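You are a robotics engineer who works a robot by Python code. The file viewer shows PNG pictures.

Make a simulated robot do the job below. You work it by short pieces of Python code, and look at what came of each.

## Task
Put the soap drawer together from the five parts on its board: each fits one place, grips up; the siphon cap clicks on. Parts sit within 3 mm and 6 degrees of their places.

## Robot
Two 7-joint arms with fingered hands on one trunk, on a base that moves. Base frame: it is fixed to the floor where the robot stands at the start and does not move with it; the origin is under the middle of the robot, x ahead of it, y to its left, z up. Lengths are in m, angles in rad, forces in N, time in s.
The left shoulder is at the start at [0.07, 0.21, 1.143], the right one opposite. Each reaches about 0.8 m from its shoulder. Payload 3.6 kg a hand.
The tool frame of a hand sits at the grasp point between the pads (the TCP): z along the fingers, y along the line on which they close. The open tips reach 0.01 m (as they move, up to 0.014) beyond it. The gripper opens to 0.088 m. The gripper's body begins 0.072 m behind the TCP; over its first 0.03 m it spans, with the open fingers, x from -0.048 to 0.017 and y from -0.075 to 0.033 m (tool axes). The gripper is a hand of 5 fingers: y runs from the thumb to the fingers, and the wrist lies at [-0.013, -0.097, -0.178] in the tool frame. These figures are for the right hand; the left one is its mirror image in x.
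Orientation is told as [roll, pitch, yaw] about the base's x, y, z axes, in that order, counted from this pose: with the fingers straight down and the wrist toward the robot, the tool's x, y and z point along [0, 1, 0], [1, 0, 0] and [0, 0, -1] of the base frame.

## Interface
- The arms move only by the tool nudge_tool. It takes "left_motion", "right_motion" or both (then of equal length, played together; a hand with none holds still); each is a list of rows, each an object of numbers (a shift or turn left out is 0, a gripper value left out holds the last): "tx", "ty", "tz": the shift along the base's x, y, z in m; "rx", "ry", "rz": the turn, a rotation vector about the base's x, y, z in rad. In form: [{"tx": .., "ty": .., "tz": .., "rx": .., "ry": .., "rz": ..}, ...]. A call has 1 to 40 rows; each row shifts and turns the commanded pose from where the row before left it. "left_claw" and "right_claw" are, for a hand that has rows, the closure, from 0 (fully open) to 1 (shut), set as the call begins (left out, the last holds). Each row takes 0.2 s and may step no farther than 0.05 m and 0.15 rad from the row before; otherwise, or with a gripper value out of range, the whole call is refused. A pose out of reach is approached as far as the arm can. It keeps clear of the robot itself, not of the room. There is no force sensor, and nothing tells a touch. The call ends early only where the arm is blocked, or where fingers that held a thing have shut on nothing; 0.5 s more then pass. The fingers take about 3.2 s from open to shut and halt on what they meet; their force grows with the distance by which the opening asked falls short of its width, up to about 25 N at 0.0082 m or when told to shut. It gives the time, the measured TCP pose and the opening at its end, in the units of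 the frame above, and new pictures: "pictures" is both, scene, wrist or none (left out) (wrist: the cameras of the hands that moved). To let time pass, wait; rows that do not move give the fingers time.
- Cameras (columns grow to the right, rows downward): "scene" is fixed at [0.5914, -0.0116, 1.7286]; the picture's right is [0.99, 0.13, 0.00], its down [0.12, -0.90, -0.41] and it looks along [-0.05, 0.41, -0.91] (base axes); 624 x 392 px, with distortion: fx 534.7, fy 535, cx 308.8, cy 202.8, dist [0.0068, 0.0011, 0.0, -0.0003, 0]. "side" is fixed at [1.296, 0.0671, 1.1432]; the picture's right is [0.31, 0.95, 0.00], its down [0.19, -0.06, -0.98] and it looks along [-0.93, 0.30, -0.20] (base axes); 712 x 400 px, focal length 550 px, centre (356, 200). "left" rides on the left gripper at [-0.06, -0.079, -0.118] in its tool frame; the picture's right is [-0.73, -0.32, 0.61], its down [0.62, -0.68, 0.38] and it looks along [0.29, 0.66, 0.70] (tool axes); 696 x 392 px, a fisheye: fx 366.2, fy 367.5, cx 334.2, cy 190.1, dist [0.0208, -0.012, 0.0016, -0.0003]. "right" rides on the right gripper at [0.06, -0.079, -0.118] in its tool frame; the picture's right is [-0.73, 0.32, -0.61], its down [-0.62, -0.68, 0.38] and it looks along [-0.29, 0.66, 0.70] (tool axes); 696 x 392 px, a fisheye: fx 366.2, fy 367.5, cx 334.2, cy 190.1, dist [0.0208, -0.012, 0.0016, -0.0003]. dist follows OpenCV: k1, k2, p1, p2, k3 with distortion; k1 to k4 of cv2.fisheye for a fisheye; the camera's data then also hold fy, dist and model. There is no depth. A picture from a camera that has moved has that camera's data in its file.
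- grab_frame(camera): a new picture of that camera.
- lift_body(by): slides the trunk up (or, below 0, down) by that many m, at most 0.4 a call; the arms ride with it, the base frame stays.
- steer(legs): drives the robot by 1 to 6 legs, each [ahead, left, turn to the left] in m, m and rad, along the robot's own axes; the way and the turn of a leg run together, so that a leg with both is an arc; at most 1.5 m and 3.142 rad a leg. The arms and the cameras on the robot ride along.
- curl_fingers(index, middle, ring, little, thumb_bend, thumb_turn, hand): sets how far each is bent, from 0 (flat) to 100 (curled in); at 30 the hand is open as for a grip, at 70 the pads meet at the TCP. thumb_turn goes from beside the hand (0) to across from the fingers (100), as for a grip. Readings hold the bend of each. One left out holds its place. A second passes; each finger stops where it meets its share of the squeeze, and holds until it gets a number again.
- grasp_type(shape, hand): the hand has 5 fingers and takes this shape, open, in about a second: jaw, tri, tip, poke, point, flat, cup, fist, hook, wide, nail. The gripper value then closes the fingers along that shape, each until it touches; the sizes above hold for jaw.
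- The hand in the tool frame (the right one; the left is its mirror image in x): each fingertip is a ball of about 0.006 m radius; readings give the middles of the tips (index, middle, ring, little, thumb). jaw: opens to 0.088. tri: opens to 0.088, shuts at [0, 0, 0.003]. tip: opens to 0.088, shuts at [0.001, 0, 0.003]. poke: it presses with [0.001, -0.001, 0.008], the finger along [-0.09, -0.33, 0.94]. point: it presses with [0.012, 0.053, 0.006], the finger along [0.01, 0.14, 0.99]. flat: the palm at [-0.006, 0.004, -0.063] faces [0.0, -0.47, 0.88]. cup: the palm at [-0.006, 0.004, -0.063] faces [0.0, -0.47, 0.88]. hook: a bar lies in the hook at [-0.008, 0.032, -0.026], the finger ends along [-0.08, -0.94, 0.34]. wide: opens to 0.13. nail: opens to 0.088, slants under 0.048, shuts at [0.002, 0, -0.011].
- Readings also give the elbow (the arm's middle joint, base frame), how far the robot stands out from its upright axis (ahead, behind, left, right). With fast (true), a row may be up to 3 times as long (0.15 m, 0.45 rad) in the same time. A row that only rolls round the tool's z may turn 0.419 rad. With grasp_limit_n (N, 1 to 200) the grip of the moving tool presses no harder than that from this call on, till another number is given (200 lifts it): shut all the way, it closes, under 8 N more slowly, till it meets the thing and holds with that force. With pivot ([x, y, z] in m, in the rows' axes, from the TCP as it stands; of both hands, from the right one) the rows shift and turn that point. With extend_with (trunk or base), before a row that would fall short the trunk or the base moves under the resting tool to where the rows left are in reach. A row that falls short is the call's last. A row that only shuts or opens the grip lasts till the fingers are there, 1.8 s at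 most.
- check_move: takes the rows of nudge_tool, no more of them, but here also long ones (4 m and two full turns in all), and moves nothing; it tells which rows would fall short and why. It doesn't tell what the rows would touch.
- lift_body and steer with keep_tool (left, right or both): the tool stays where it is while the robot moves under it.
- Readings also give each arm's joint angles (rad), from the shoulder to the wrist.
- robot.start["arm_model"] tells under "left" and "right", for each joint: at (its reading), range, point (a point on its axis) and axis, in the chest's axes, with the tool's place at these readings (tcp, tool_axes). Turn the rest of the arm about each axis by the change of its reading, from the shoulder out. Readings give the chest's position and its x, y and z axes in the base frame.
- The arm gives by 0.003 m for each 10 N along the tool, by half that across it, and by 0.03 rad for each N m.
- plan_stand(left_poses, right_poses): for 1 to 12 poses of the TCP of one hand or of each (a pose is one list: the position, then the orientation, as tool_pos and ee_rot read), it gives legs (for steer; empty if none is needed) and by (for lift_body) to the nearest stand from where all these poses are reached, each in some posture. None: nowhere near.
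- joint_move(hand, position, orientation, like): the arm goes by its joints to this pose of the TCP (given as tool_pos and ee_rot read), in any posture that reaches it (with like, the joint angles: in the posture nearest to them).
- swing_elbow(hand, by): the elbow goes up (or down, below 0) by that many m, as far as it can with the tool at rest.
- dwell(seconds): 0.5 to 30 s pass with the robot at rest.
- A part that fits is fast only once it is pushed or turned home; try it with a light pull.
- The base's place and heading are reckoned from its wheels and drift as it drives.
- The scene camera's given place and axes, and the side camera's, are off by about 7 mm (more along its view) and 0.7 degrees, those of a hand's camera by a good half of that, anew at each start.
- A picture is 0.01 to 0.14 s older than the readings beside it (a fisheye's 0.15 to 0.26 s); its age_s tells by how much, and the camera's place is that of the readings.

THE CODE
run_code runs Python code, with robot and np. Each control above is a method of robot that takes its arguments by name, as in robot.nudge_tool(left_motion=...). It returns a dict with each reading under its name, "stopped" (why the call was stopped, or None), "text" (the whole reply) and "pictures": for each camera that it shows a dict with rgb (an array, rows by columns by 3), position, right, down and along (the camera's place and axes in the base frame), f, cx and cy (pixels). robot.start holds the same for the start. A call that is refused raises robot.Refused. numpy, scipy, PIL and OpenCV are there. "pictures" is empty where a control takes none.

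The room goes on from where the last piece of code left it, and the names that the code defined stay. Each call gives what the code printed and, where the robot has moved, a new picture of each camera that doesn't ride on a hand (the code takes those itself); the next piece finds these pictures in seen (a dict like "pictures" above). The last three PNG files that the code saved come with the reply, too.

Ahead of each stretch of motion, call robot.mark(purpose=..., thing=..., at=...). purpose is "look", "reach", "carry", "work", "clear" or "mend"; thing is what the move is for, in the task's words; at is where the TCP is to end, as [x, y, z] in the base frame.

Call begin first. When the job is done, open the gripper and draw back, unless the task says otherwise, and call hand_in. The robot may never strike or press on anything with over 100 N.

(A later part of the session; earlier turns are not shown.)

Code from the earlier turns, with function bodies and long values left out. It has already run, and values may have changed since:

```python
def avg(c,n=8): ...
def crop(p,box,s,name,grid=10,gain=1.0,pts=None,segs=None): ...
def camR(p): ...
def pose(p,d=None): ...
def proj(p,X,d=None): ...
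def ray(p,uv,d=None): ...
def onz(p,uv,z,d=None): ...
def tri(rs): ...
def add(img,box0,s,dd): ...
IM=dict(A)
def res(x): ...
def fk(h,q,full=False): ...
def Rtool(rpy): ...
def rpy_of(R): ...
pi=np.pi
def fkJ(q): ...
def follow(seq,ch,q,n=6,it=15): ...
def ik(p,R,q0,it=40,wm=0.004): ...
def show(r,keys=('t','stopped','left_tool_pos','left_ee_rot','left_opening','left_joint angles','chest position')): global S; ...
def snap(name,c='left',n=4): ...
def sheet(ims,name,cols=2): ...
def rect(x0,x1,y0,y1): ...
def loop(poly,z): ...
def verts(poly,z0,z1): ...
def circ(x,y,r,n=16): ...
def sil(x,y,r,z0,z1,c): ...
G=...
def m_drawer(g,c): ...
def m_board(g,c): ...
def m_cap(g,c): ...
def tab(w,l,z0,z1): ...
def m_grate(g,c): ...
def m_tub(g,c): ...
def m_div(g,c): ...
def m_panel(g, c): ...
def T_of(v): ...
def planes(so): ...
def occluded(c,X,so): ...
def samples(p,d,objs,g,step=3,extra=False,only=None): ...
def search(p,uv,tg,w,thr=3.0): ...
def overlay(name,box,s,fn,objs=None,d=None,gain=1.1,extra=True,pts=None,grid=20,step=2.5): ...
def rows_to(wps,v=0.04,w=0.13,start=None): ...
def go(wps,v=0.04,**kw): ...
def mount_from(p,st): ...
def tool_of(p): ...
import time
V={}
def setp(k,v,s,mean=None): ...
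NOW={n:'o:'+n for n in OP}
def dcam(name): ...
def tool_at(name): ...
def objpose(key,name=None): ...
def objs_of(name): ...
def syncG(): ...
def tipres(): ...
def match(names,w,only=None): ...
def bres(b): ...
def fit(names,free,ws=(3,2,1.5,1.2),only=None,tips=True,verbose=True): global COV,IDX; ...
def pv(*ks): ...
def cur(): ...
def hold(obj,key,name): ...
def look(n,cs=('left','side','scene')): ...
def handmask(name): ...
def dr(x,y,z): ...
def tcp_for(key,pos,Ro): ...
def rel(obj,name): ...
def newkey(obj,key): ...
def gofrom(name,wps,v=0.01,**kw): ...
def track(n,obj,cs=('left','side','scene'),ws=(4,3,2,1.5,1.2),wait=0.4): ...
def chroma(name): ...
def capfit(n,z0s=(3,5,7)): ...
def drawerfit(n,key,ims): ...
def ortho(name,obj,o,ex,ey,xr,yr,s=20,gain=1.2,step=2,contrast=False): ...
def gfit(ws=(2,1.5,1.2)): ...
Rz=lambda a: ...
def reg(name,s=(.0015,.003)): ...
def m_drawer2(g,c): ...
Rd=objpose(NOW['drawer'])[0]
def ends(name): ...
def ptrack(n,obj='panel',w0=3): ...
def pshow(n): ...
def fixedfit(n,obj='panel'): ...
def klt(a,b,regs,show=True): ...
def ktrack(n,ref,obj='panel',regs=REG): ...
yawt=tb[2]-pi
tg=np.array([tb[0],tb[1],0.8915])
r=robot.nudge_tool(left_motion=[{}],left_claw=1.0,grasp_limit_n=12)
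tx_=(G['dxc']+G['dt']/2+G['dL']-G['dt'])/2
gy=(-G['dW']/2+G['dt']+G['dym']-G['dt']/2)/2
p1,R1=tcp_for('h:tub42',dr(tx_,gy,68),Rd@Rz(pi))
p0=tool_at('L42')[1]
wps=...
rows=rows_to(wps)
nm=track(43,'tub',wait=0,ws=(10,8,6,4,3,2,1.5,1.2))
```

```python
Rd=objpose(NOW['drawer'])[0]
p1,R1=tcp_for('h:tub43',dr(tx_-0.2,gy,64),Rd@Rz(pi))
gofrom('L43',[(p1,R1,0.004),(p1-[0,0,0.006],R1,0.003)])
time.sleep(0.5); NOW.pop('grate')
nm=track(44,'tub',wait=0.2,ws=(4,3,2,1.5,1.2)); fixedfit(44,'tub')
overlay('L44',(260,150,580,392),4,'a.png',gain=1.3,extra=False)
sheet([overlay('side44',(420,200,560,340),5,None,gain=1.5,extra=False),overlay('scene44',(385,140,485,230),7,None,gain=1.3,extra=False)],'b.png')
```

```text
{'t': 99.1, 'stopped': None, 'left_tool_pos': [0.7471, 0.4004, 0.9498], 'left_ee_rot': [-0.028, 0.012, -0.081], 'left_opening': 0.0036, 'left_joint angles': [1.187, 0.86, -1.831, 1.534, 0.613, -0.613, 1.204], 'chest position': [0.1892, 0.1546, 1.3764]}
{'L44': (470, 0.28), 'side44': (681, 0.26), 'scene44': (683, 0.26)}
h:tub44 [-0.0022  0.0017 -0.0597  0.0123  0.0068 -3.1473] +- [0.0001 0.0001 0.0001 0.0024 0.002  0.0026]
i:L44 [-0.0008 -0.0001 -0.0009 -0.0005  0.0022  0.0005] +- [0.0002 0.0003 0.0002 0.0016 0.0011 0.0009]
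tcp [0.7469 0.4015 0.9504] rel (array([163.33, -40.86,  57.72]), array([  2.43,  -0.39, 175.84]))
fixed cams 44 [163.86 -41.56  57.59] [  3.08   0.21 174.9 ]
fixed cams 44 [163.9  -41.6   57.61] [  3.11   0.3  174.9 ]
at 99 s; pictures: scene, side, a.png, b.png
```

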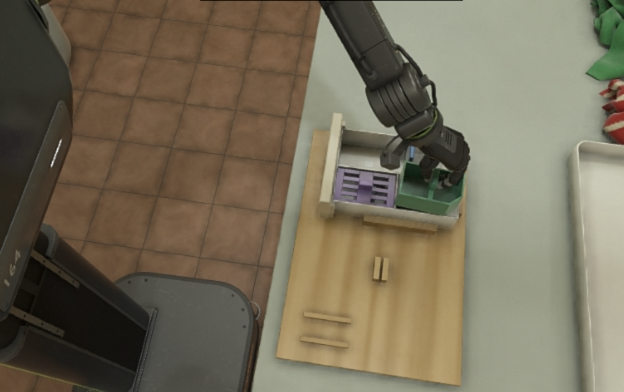

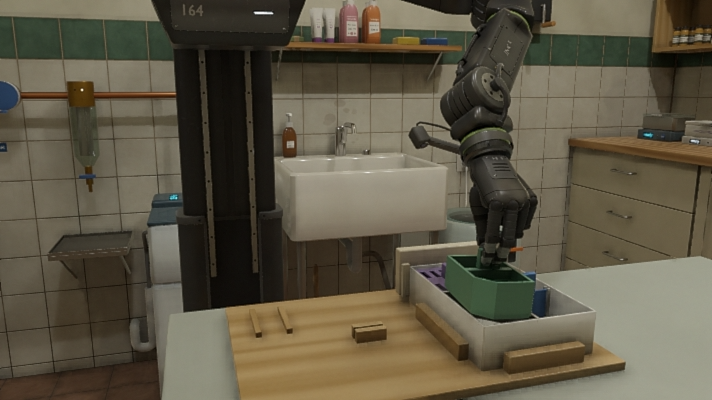

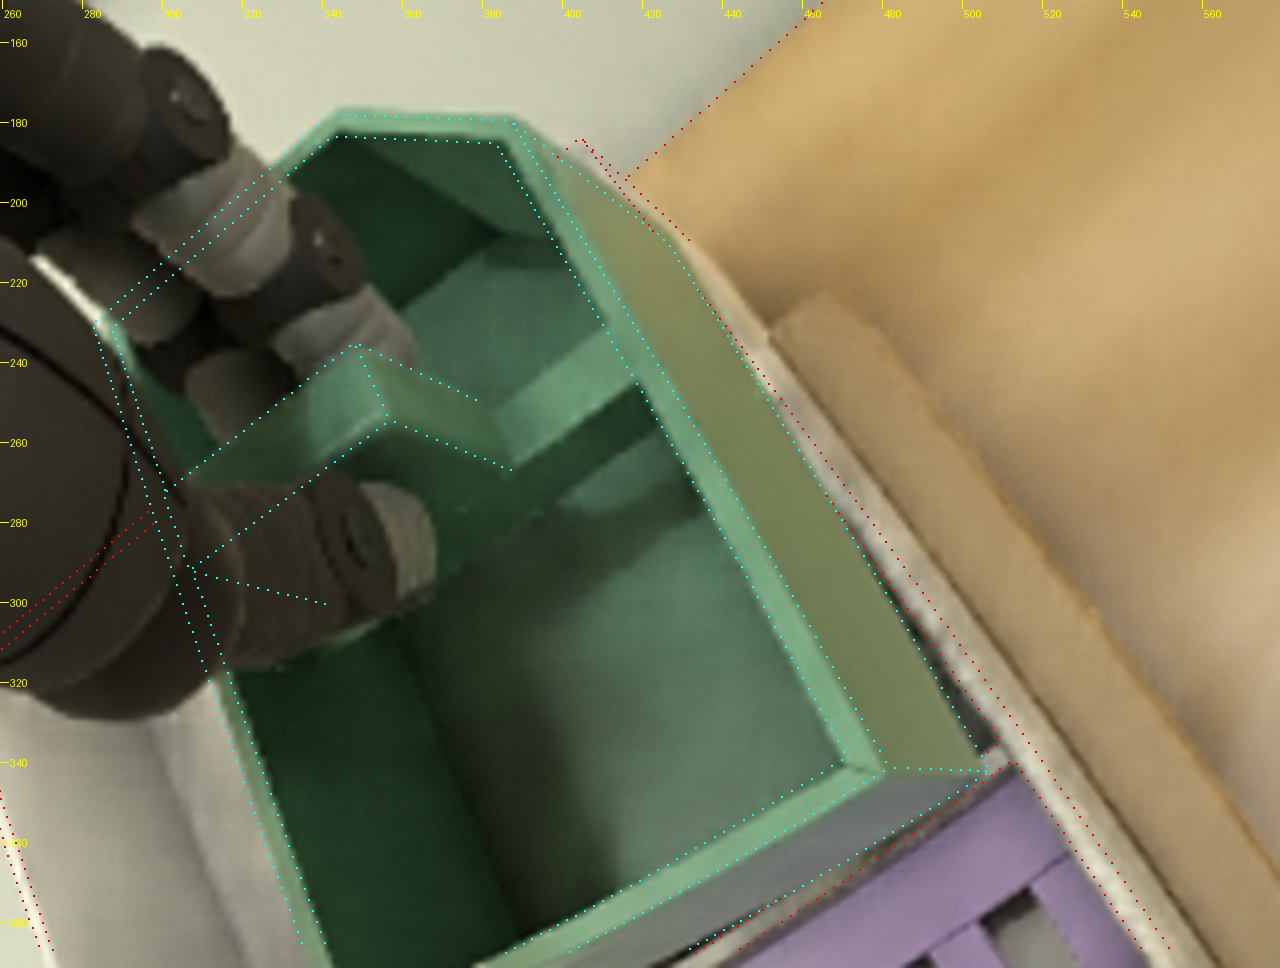

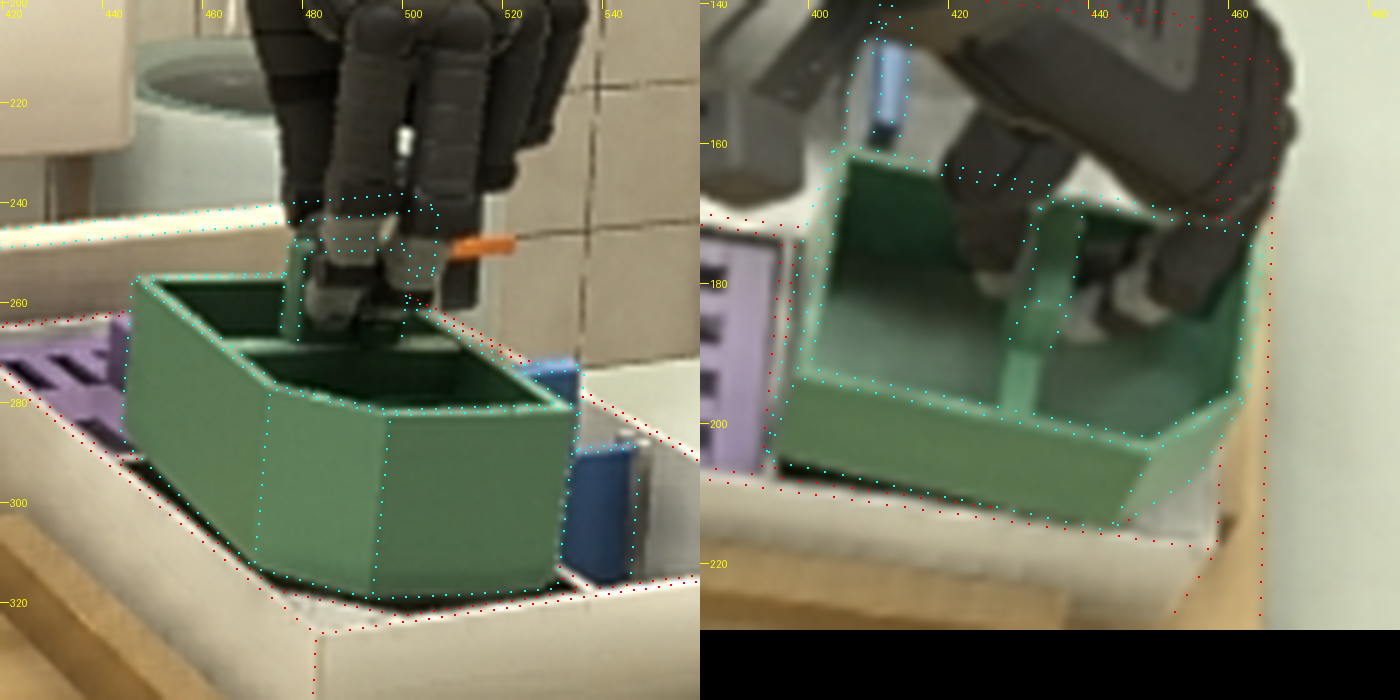

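```python
print(S['left_fingertips'],S['left_bend'])
for n in (45,46):
    nm=track(n,'tub',wait=0.5,ws=(4,3,3,2,2,1.5,1.2)); fixedfit(n,'tub')
overlay('L46',(260,150,580,392),4,'a.png',gain=1.3,extra=False)
sheet([crop(IM[k],(280,170,410,330),3.6,None,gain=2) for k in ('L42','L43','L46')],'b.png',3)
```

```text
[[-0.0064, 0.0062, 0.0023], [0.0061, 0.0058, 0.0036], [0.0207, -0.0031, -0.0545], [0.0313, -0.0041, -0.0589], [0.002, -0.0123, 0.003]] [70.0, 70.0, 100.0, 100.0, 66.0, 100.0]
{'L45': (609, 0.2), 'side45': (701, 0.26), 'scene45': (683, 0.25)}
h:tub45 [-0.0017  0.0011 -0.0597  0.0158  0.0138 -3.1674] +- [0.0001 0.0001 0.0001 0.0021 0.0017 0.0014]
i:L45 [-0.0008  0.0001 -0.0008 -0.0003  0.0023 -0.0002] +- [0.0002 0.0003 0.0001 0.0015 0.0011 0.0008]
tcp [0.7469 0.4016 0.9503] rel (array([163.75, -41.37,  57.57]), array([  2.68,   0.06, 174.72]))
fixed cams 45 [163.87 -41.55  57.58] [  3.07   0.19 174.89]
fixed cams 45 [163.92 -41.58  57.62] [  3.09   0.31 174.87]
{'L46': (614, 0.2), 'side46': (702, 0.26), 'scene46': (685, 0.25)}
h:tub46 [-0.0017  0.0011 -0.0597  0.0156  0.0139 -3.1672] +- [0.0001 0.0001 0.0001 0.002  0.0017 0.0014]
i:L46 [-0.0008  0.     -0.0008 -0.0005  0.0023 -0.0002] +- [0.0002 0.0003 0.0001 0.0015 0.0011 0.0008]
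tcp [0.7469 0.4016 0.9503] rel (array([163.74, -41.37,  57.56]), array([  2.66,   0.06, 174.74]))
fixed cams 46 [163.84 -41.59  57.57] [  3.1    0.19 174.92]
fixed cams 46 [163.91 -41.61  57.62] [  3.12   0.31 174.9 ]
at 99 s; pictures: a.png, b.png
```

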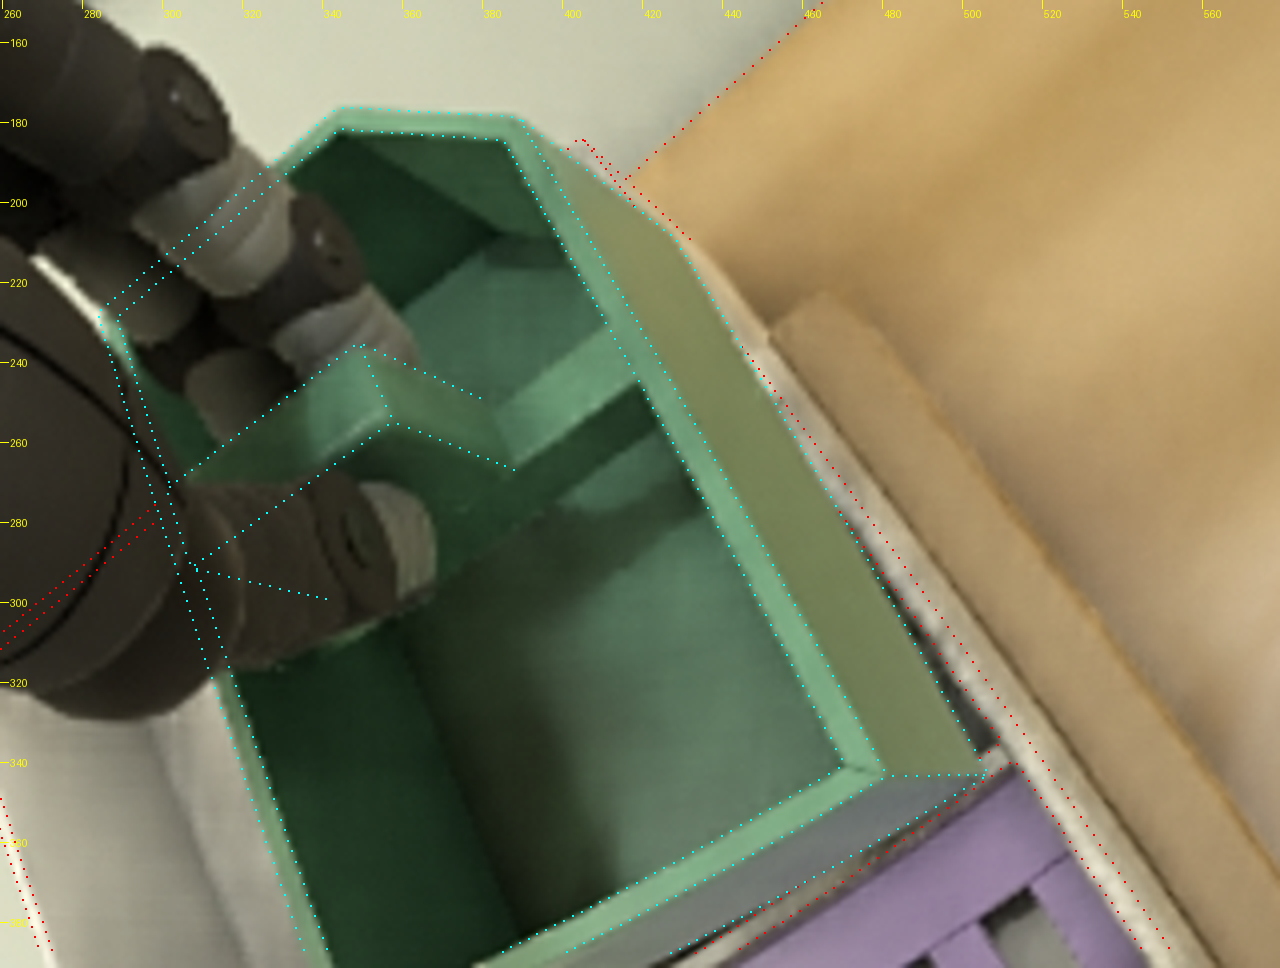

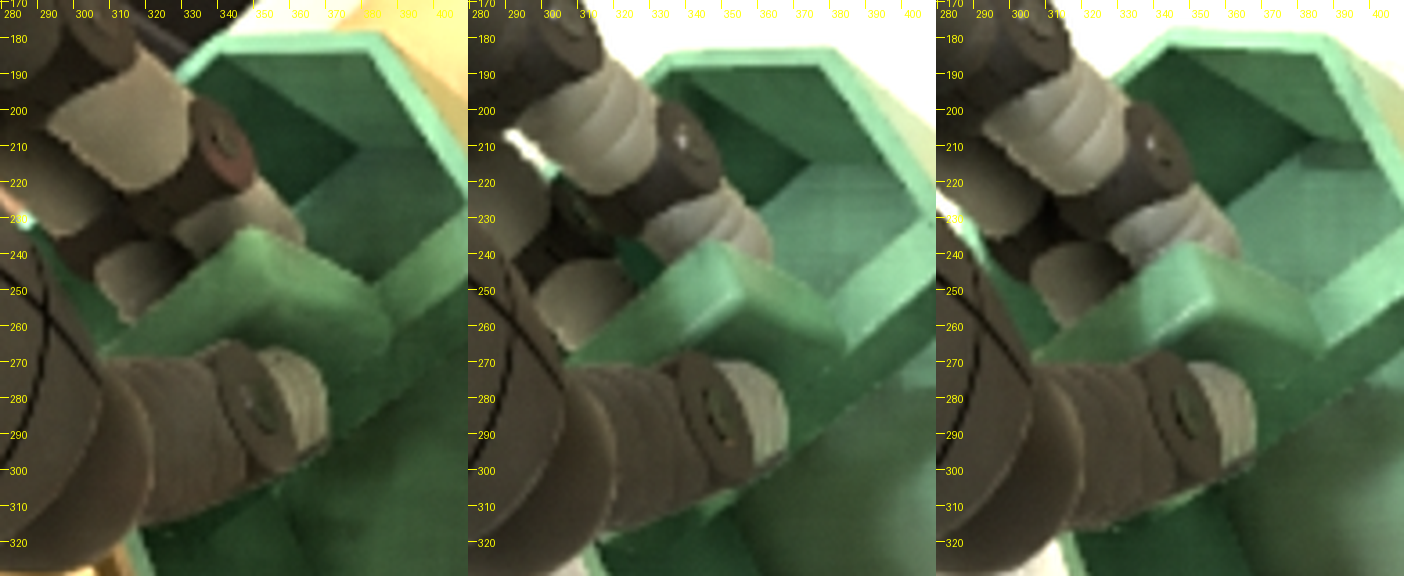

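```python
p1,R1=tcp_for('h:tub46',dr(tx_-0.1,gy,57.5),Rd@Rz(pi))
gofrom('L46',[(p1,R1,0.0006)]); print(S['left_fingertips'])
time.sleep(0.5)
nm=track(47,'tub',wait=0.2,ws=(6,4,3,3,2,1.5,1.2)); fixedfit(47,'tub')
def tshow(n):
    overlay('L%d'%n,(260,150,580,392),4,'a.png',gain=1.3,extra=False)
    sheet([overlay('side%d'%n,(420,210,560,350),5,None,gain=1.5,extra=False),overlay('scene%d'%n,(385,140,485,230),7,None,gain=1.3,extra=False)],'b.png')
tshow(47)
```

```text
{'t': 100.8, 'stopped': None, 'left_tool_pos': [0.7471, 0.4006, 0.9488], 'left_ee_rot': [0.017, 0.005, 0.013], 'left_opening': 0.0035, 'left_joint angles': [1.161, 0.838, -1.794, 1.557, 0.527, -0.747, 1.318], 'chest position': [0.1892, 0.1546, 1.3764]}
[[-0.0064, 0.0062, 0.0023], [0.0064, 0.0055, 0.0033], [0.0207, -0.0031, -0.0545], [0.0313, -0.0041, -0.0589], [0.002, -0.0123, 0.003]]
{'L47': (611, 0.25), 'side47': (675, 0.27), 'scene47': (635, 0.26)}
h:tub47 [-0.0015  0.0012 -0.0595  0.0133  0.0164 -3.14  ] +- [0.0001 0.0001 0.0001 0.0022 0.0018 0.0015]
i:L47 [-0.0012  0.0019  0.0003  0.0005  0.0013  0.0018] +- [0.0002 0.0003 0.0001 0.0016 0.0012 0.0008]
tcp [0.748  0.4004 0.9501] rel (array([165.66, -39.98,  57.63]), array([  -0.11,    0.71, -178.34]))
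fixed cams 47 [165.97 -40.34  57.6 ] [   0.32    1.05 -178.35]
fixed cams 47 [165.99 -40.34  57.58] [   0.36    1.16 -178.36]
at 101 s; pictures: scene, side, a.png, b.png
```

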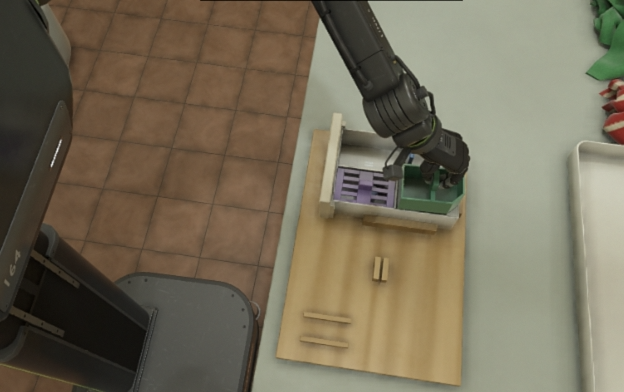

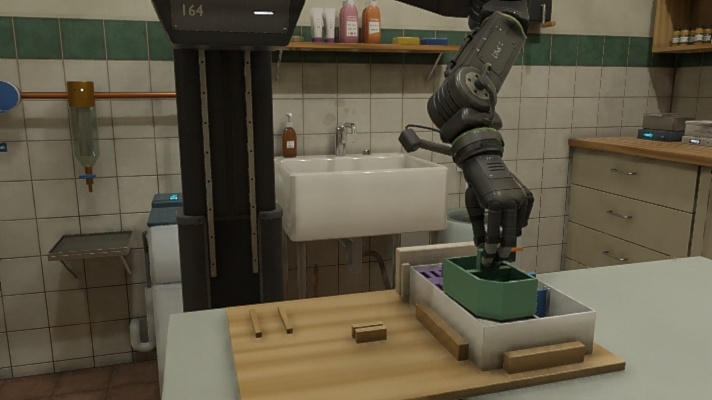

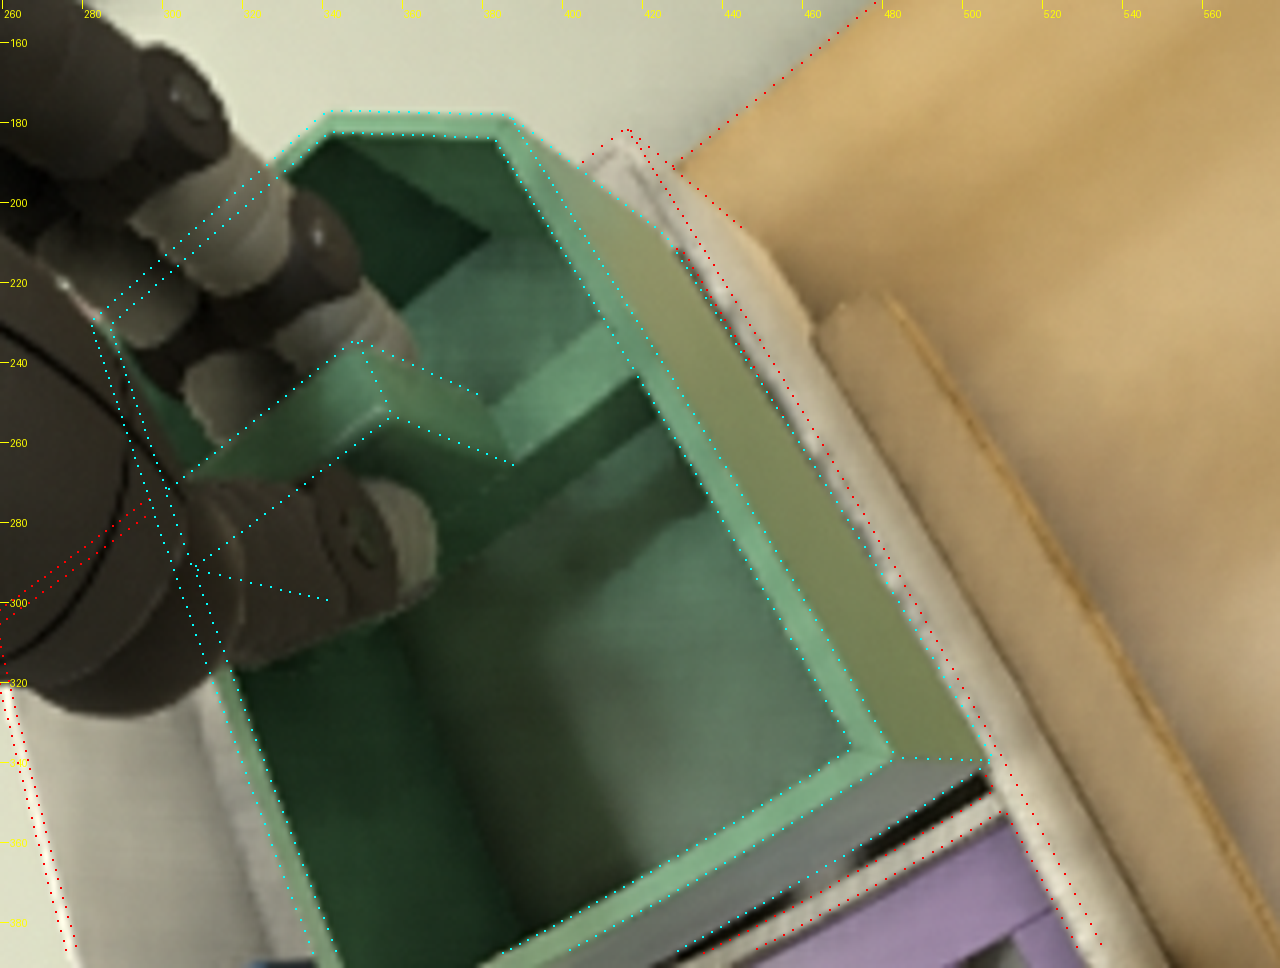

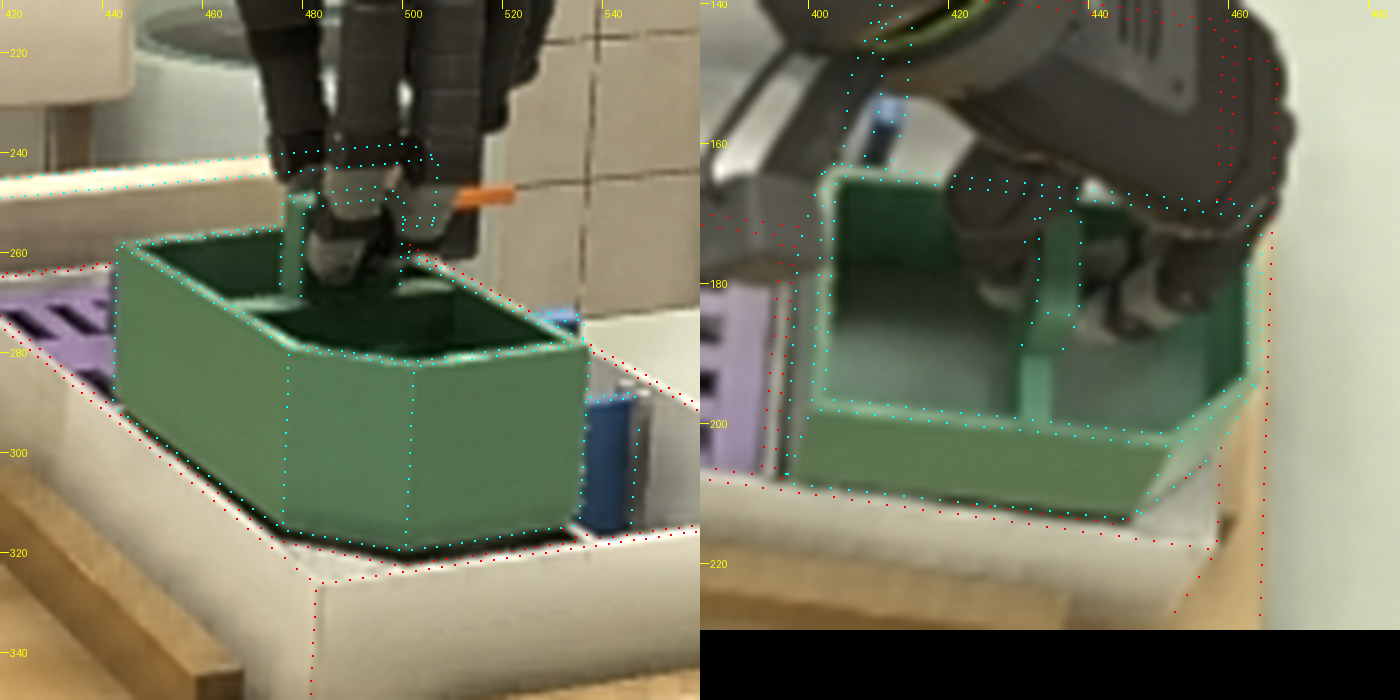

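```python
r=robot.nudge_tool(left_motion=[dict(tx=-0.0003,ty=0.0003,tz=-0.0006,rz=-0.0135,ry=0.004)]*2,pivot=[-0.0015,0.0012,-0.0595]); show(r)
time.sleep(0.5)
nm=track(48,'tub',wait=0.2,ws=(5,4,3,3,2,1.5,1.2)); fixedfit(48,'tub'); tshow(48)
```

```text
{'t': 101.7, 'stopped': None, 'left_tool_pos': [0.7466, 0.3994, 0.9484], 'left_ee_rot': [0.023, 0.016, -0.019], 'left_opening': 0.0043, 'left_joint angles': [1.168, 0.834, -1.805, 1.55, 0.55, -0.731, 1.278], 'chest position': [0.1892, 0.1546, 1.3764]}
{'L48': (604, 0.24), 'side48': (672, 0.28), 'scene48': (627, 0.27)}
h:tub48 [-0.0018  0.0018 -0.0596 -0.0039  0.0069 -3.0707] +- [0.0001 0.0001 0.0001 0.0022 0.002  0.0014]
i:L48 [-0.0002  0.0002  0.0002  0.0001 -0.003  -0.0052] +- [0.0003 0.0003 0.0002 0.0016 0.0013 0.0009]
tcp [0.747  0.3997 0.9489] rel (array([164.  , -39.7 ,  56.33]), array([  -1.53,   -0.23, -175.81]))
fixed cams 48 [163.53 -39.67  56.23] [  -1.54   -0.34 -175.97]
fixed cams 48 [163.55 -39.64  56.22] [  -1.56   -0.3  -175.98]
at 102 s; pictures: scene, side, a.png, b.png
```

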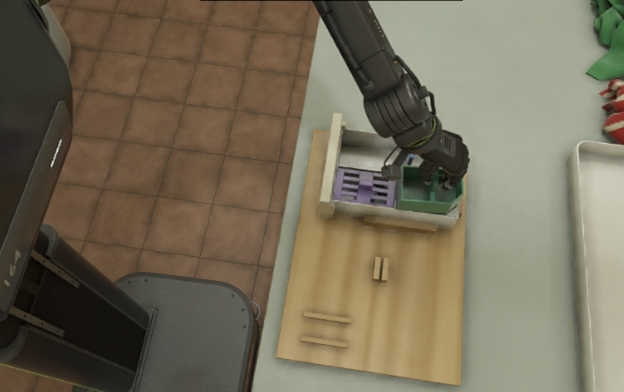

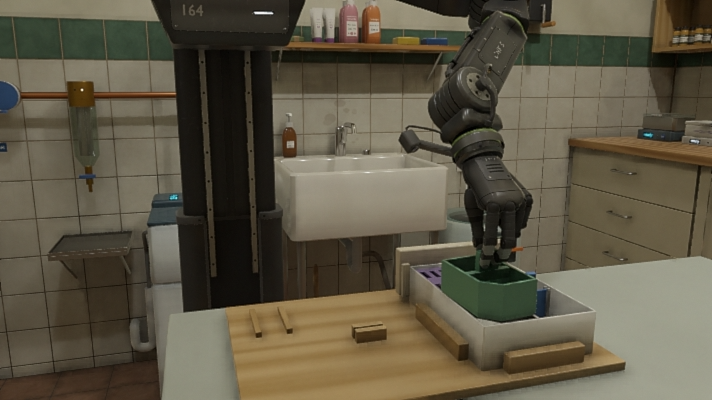

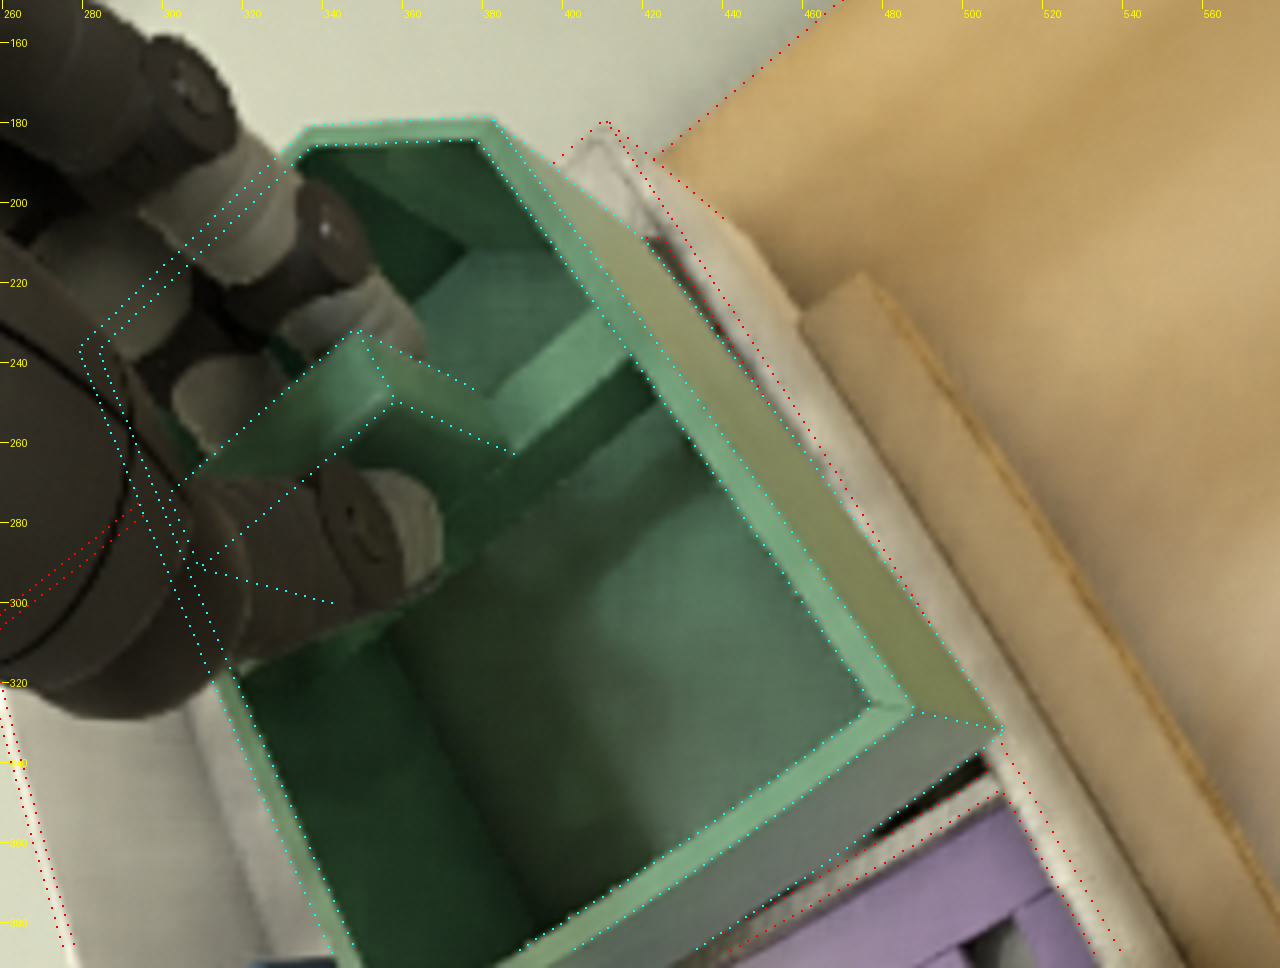

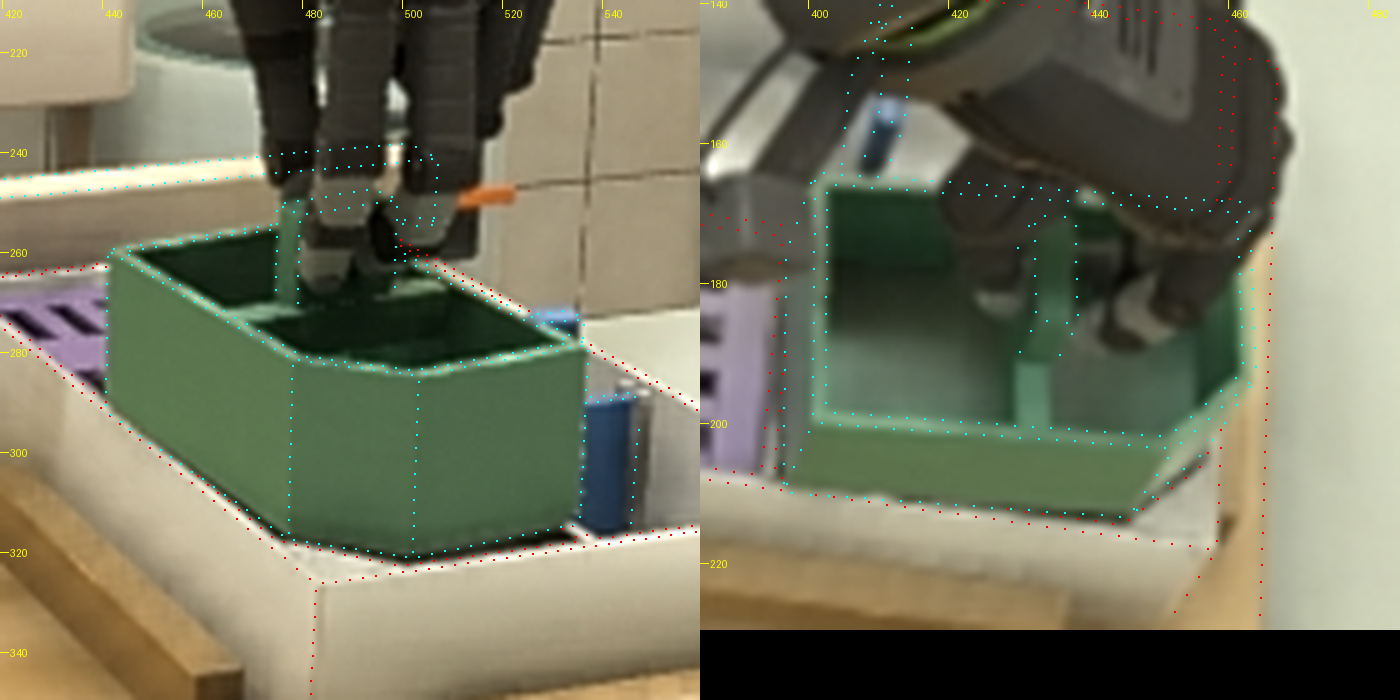

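```python
print(S['left_fingertips'])
robot.mark(purpose='mend',thing='green tub (turned in the grip)',at=[0.7475,0.4015,0.949])
p1,R1=tcp_for('h:tub48',dr(tx_,gy,57),Rd@Rz(pi))
gofrom('L48',[(p1,R1,0.0008)],left_claw=1.0,grasp_limit_n=6); print(S['left_fingertips'])
time.sleep(0.5)
nm=track(49,'tub',wait=0.2,ws=(6,4,3,3,2,1.5,1.2)); fixedfit(49,'tub'); tshow(49)
```

```text
[[-0.0084, 0.0071, 0.0029], [0.0078, 0.0053, 0.0025], [0.0207, -0.0031, -0.0545], [0.0313, -0.0041, -0.0589], [-0.001, -0.0112, 0.0025]]
{'t': 102.8, 'stopped': None, 'left_tool_pos': [0.7478, 0.4037, 0.9479], 'left_ee_rot': [-0.002, 0.013, -0.087], 'left_opening': 0.0044, 'left_joint angles': [1.18, 0.855, -1.822, 1.532, 0.602, -0.634, 1.187], 'chest position': [0.1892, 0.1547, 1.3764]}
[[-0.0084, 0.0071, 0.0029], [0.0076, 0.0052, 0.0035], [0.0207, -0.0031, -0.0545], [0.0313, -0.0041, -0.0589], [0.0004, -0.0122, 0.0026]]
{'L49': (652, 0.21), 'side49': (671, 0.26), 'scene49': (691, 0.25)}
h:tub49 [-0.001   0.0019 -0.0595 -0.0013  0.0308 -3.0654] +- [0.0001 0.0001 0.0001 0.0021 0.0018 0.0013]
i:L49 [-0.0012  0.0012 -0.0001 -0.0024 -0.0005 -0.0054] +- [0.0003 0.0003 0.0001 0.0015 0.0012 0.0009]
tcp [0.7477 0.4036 0.949 ] rel (array([165.42, -37.19,  56.47]), array([   0.23,    0.96, -179.42]))
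fixed cams 49 [164.97 -37.19  56.55] [   0.39    0.54 -179.52]
fixed cams 49 [164.99 -37.17  56.57] [   0.37    0.56 -179.49]
at 103 s; pictures: scene, side, a.png, b.png
```

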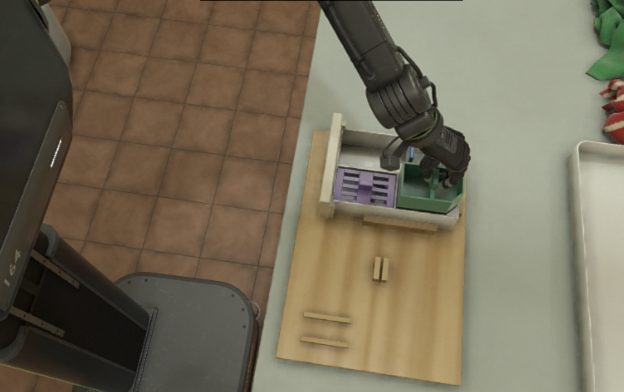

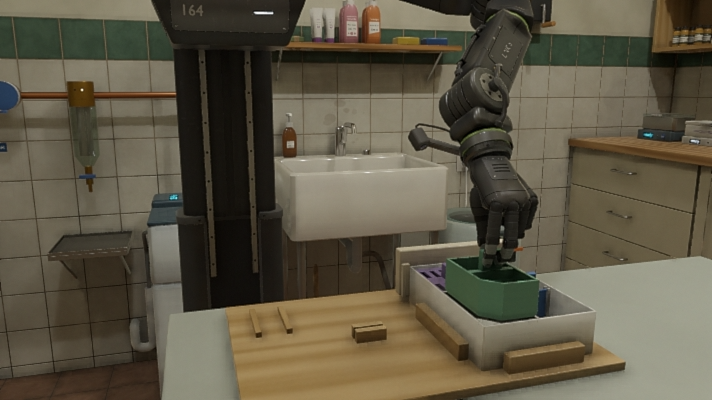

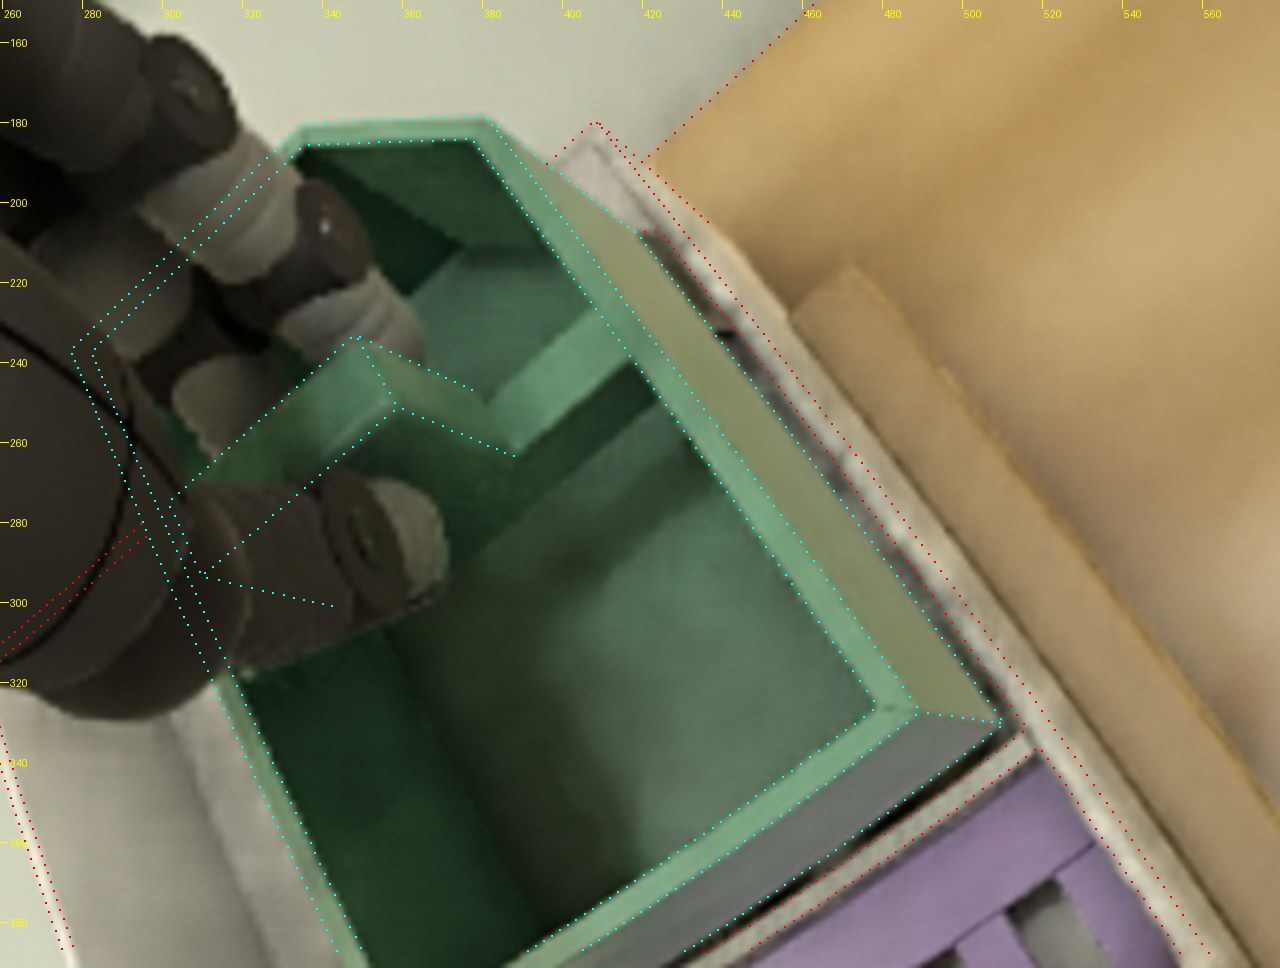

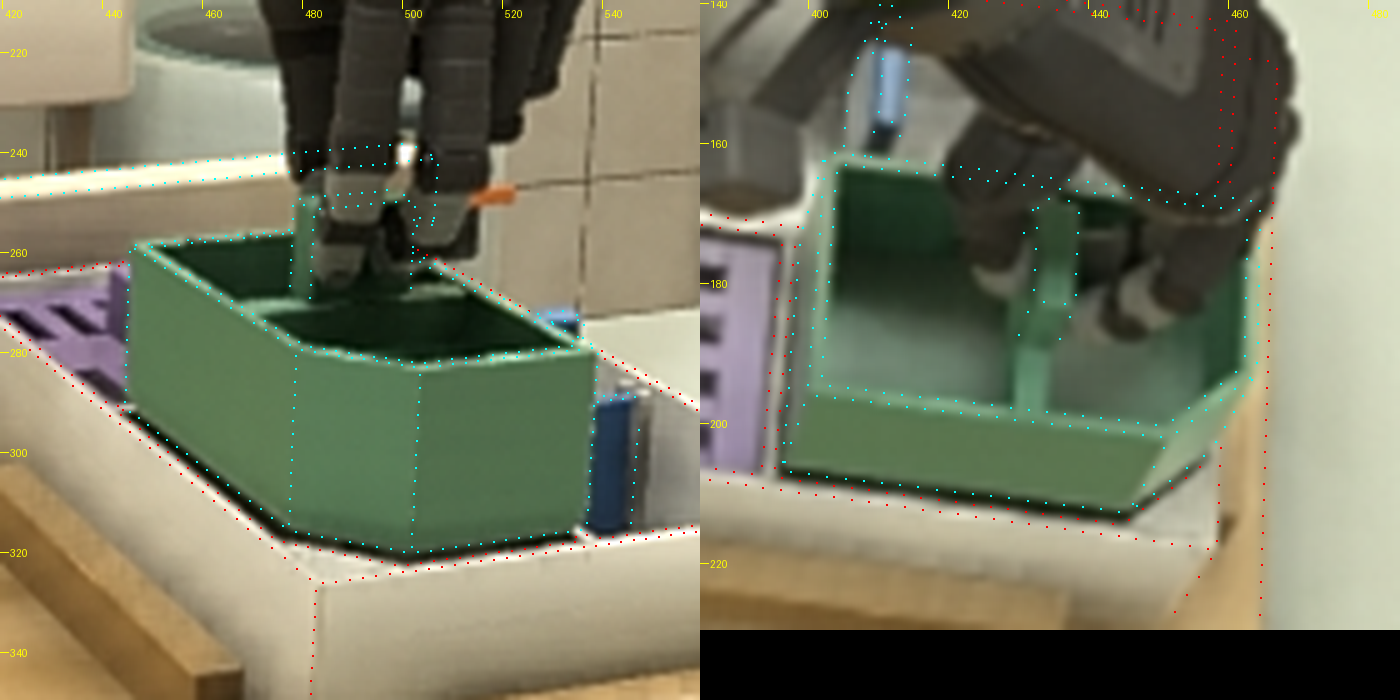

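```python
robot.mark(purpose='carry',thing='green tub',at=[0.7472,0.4023,0.8955])
r=robot.nudge_tool(left_motion=[dict(tx=-0.0005,ty=-0.0014,tz=-0.0003,rz=-0.009),dict(tz=-0.001)]+[dict(tz=-0.002)]*3); show(r); print(S['left_fingertips'])
time.sleep(0.5)
nm=track(50,'tub',wait=0.2,ws=(6,4,3,3,2,1.5,1.2)); fixedfit(50,'tub'); tshow(50)
```

```text
{'t': 104.1, 'stopped': None, 'left_tool_pos': [0.7477, 0.4021, 0.9423], 'left_ee_rot': [-0.009, 0.013, -0.101], 'left_opening': 0.0056, 'left_joint angles': [1.168, 0.848, -1.82, 1.511, 0.602, -0.607, 1.18], 'chest position': [0.189, 0.1544, 1.3765]}
[[-0.0084, 0.0071, 0.0029], [0.007, 0.0054, 0.003], [0.0207, -0.0031, -0.0545], [0.0313, -0.0041, -0.0589], [-0.0002, -0.0117, 0.0021]]
{'L50': (634, 0.21), 'side50': (652, 0.25), 'scene50': (672, 0.27)}
h:tub50 [-0.0025  0.0024 -0.0596 -0.0198  0.0038 -3.0827] +- [0.0001 0.0001 0.0001 0.0021 0.0019 0.0014]
i:L50 [-0.0011  0.     -0.0007 -0.0001  0.0012  0.0013] +- [0.0002 0.0003 0.0001 0.0015 0.0012 0.0008]
tcp [0.7478 0.4034 0.944 ] rel (array([164.05, -37.02,  51.43]), array([ -0.53,  -0.54, 178.62]))
fixed cams 50 [164.37 -37.67  51.61] [ -0.13  -0.41 178.92]
fixed cams 50 [164.38 -37.66  51.61] [ -0.09  -0.34 178.88]
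at 104 s; pictures: scene, side, a.png, b.png
```

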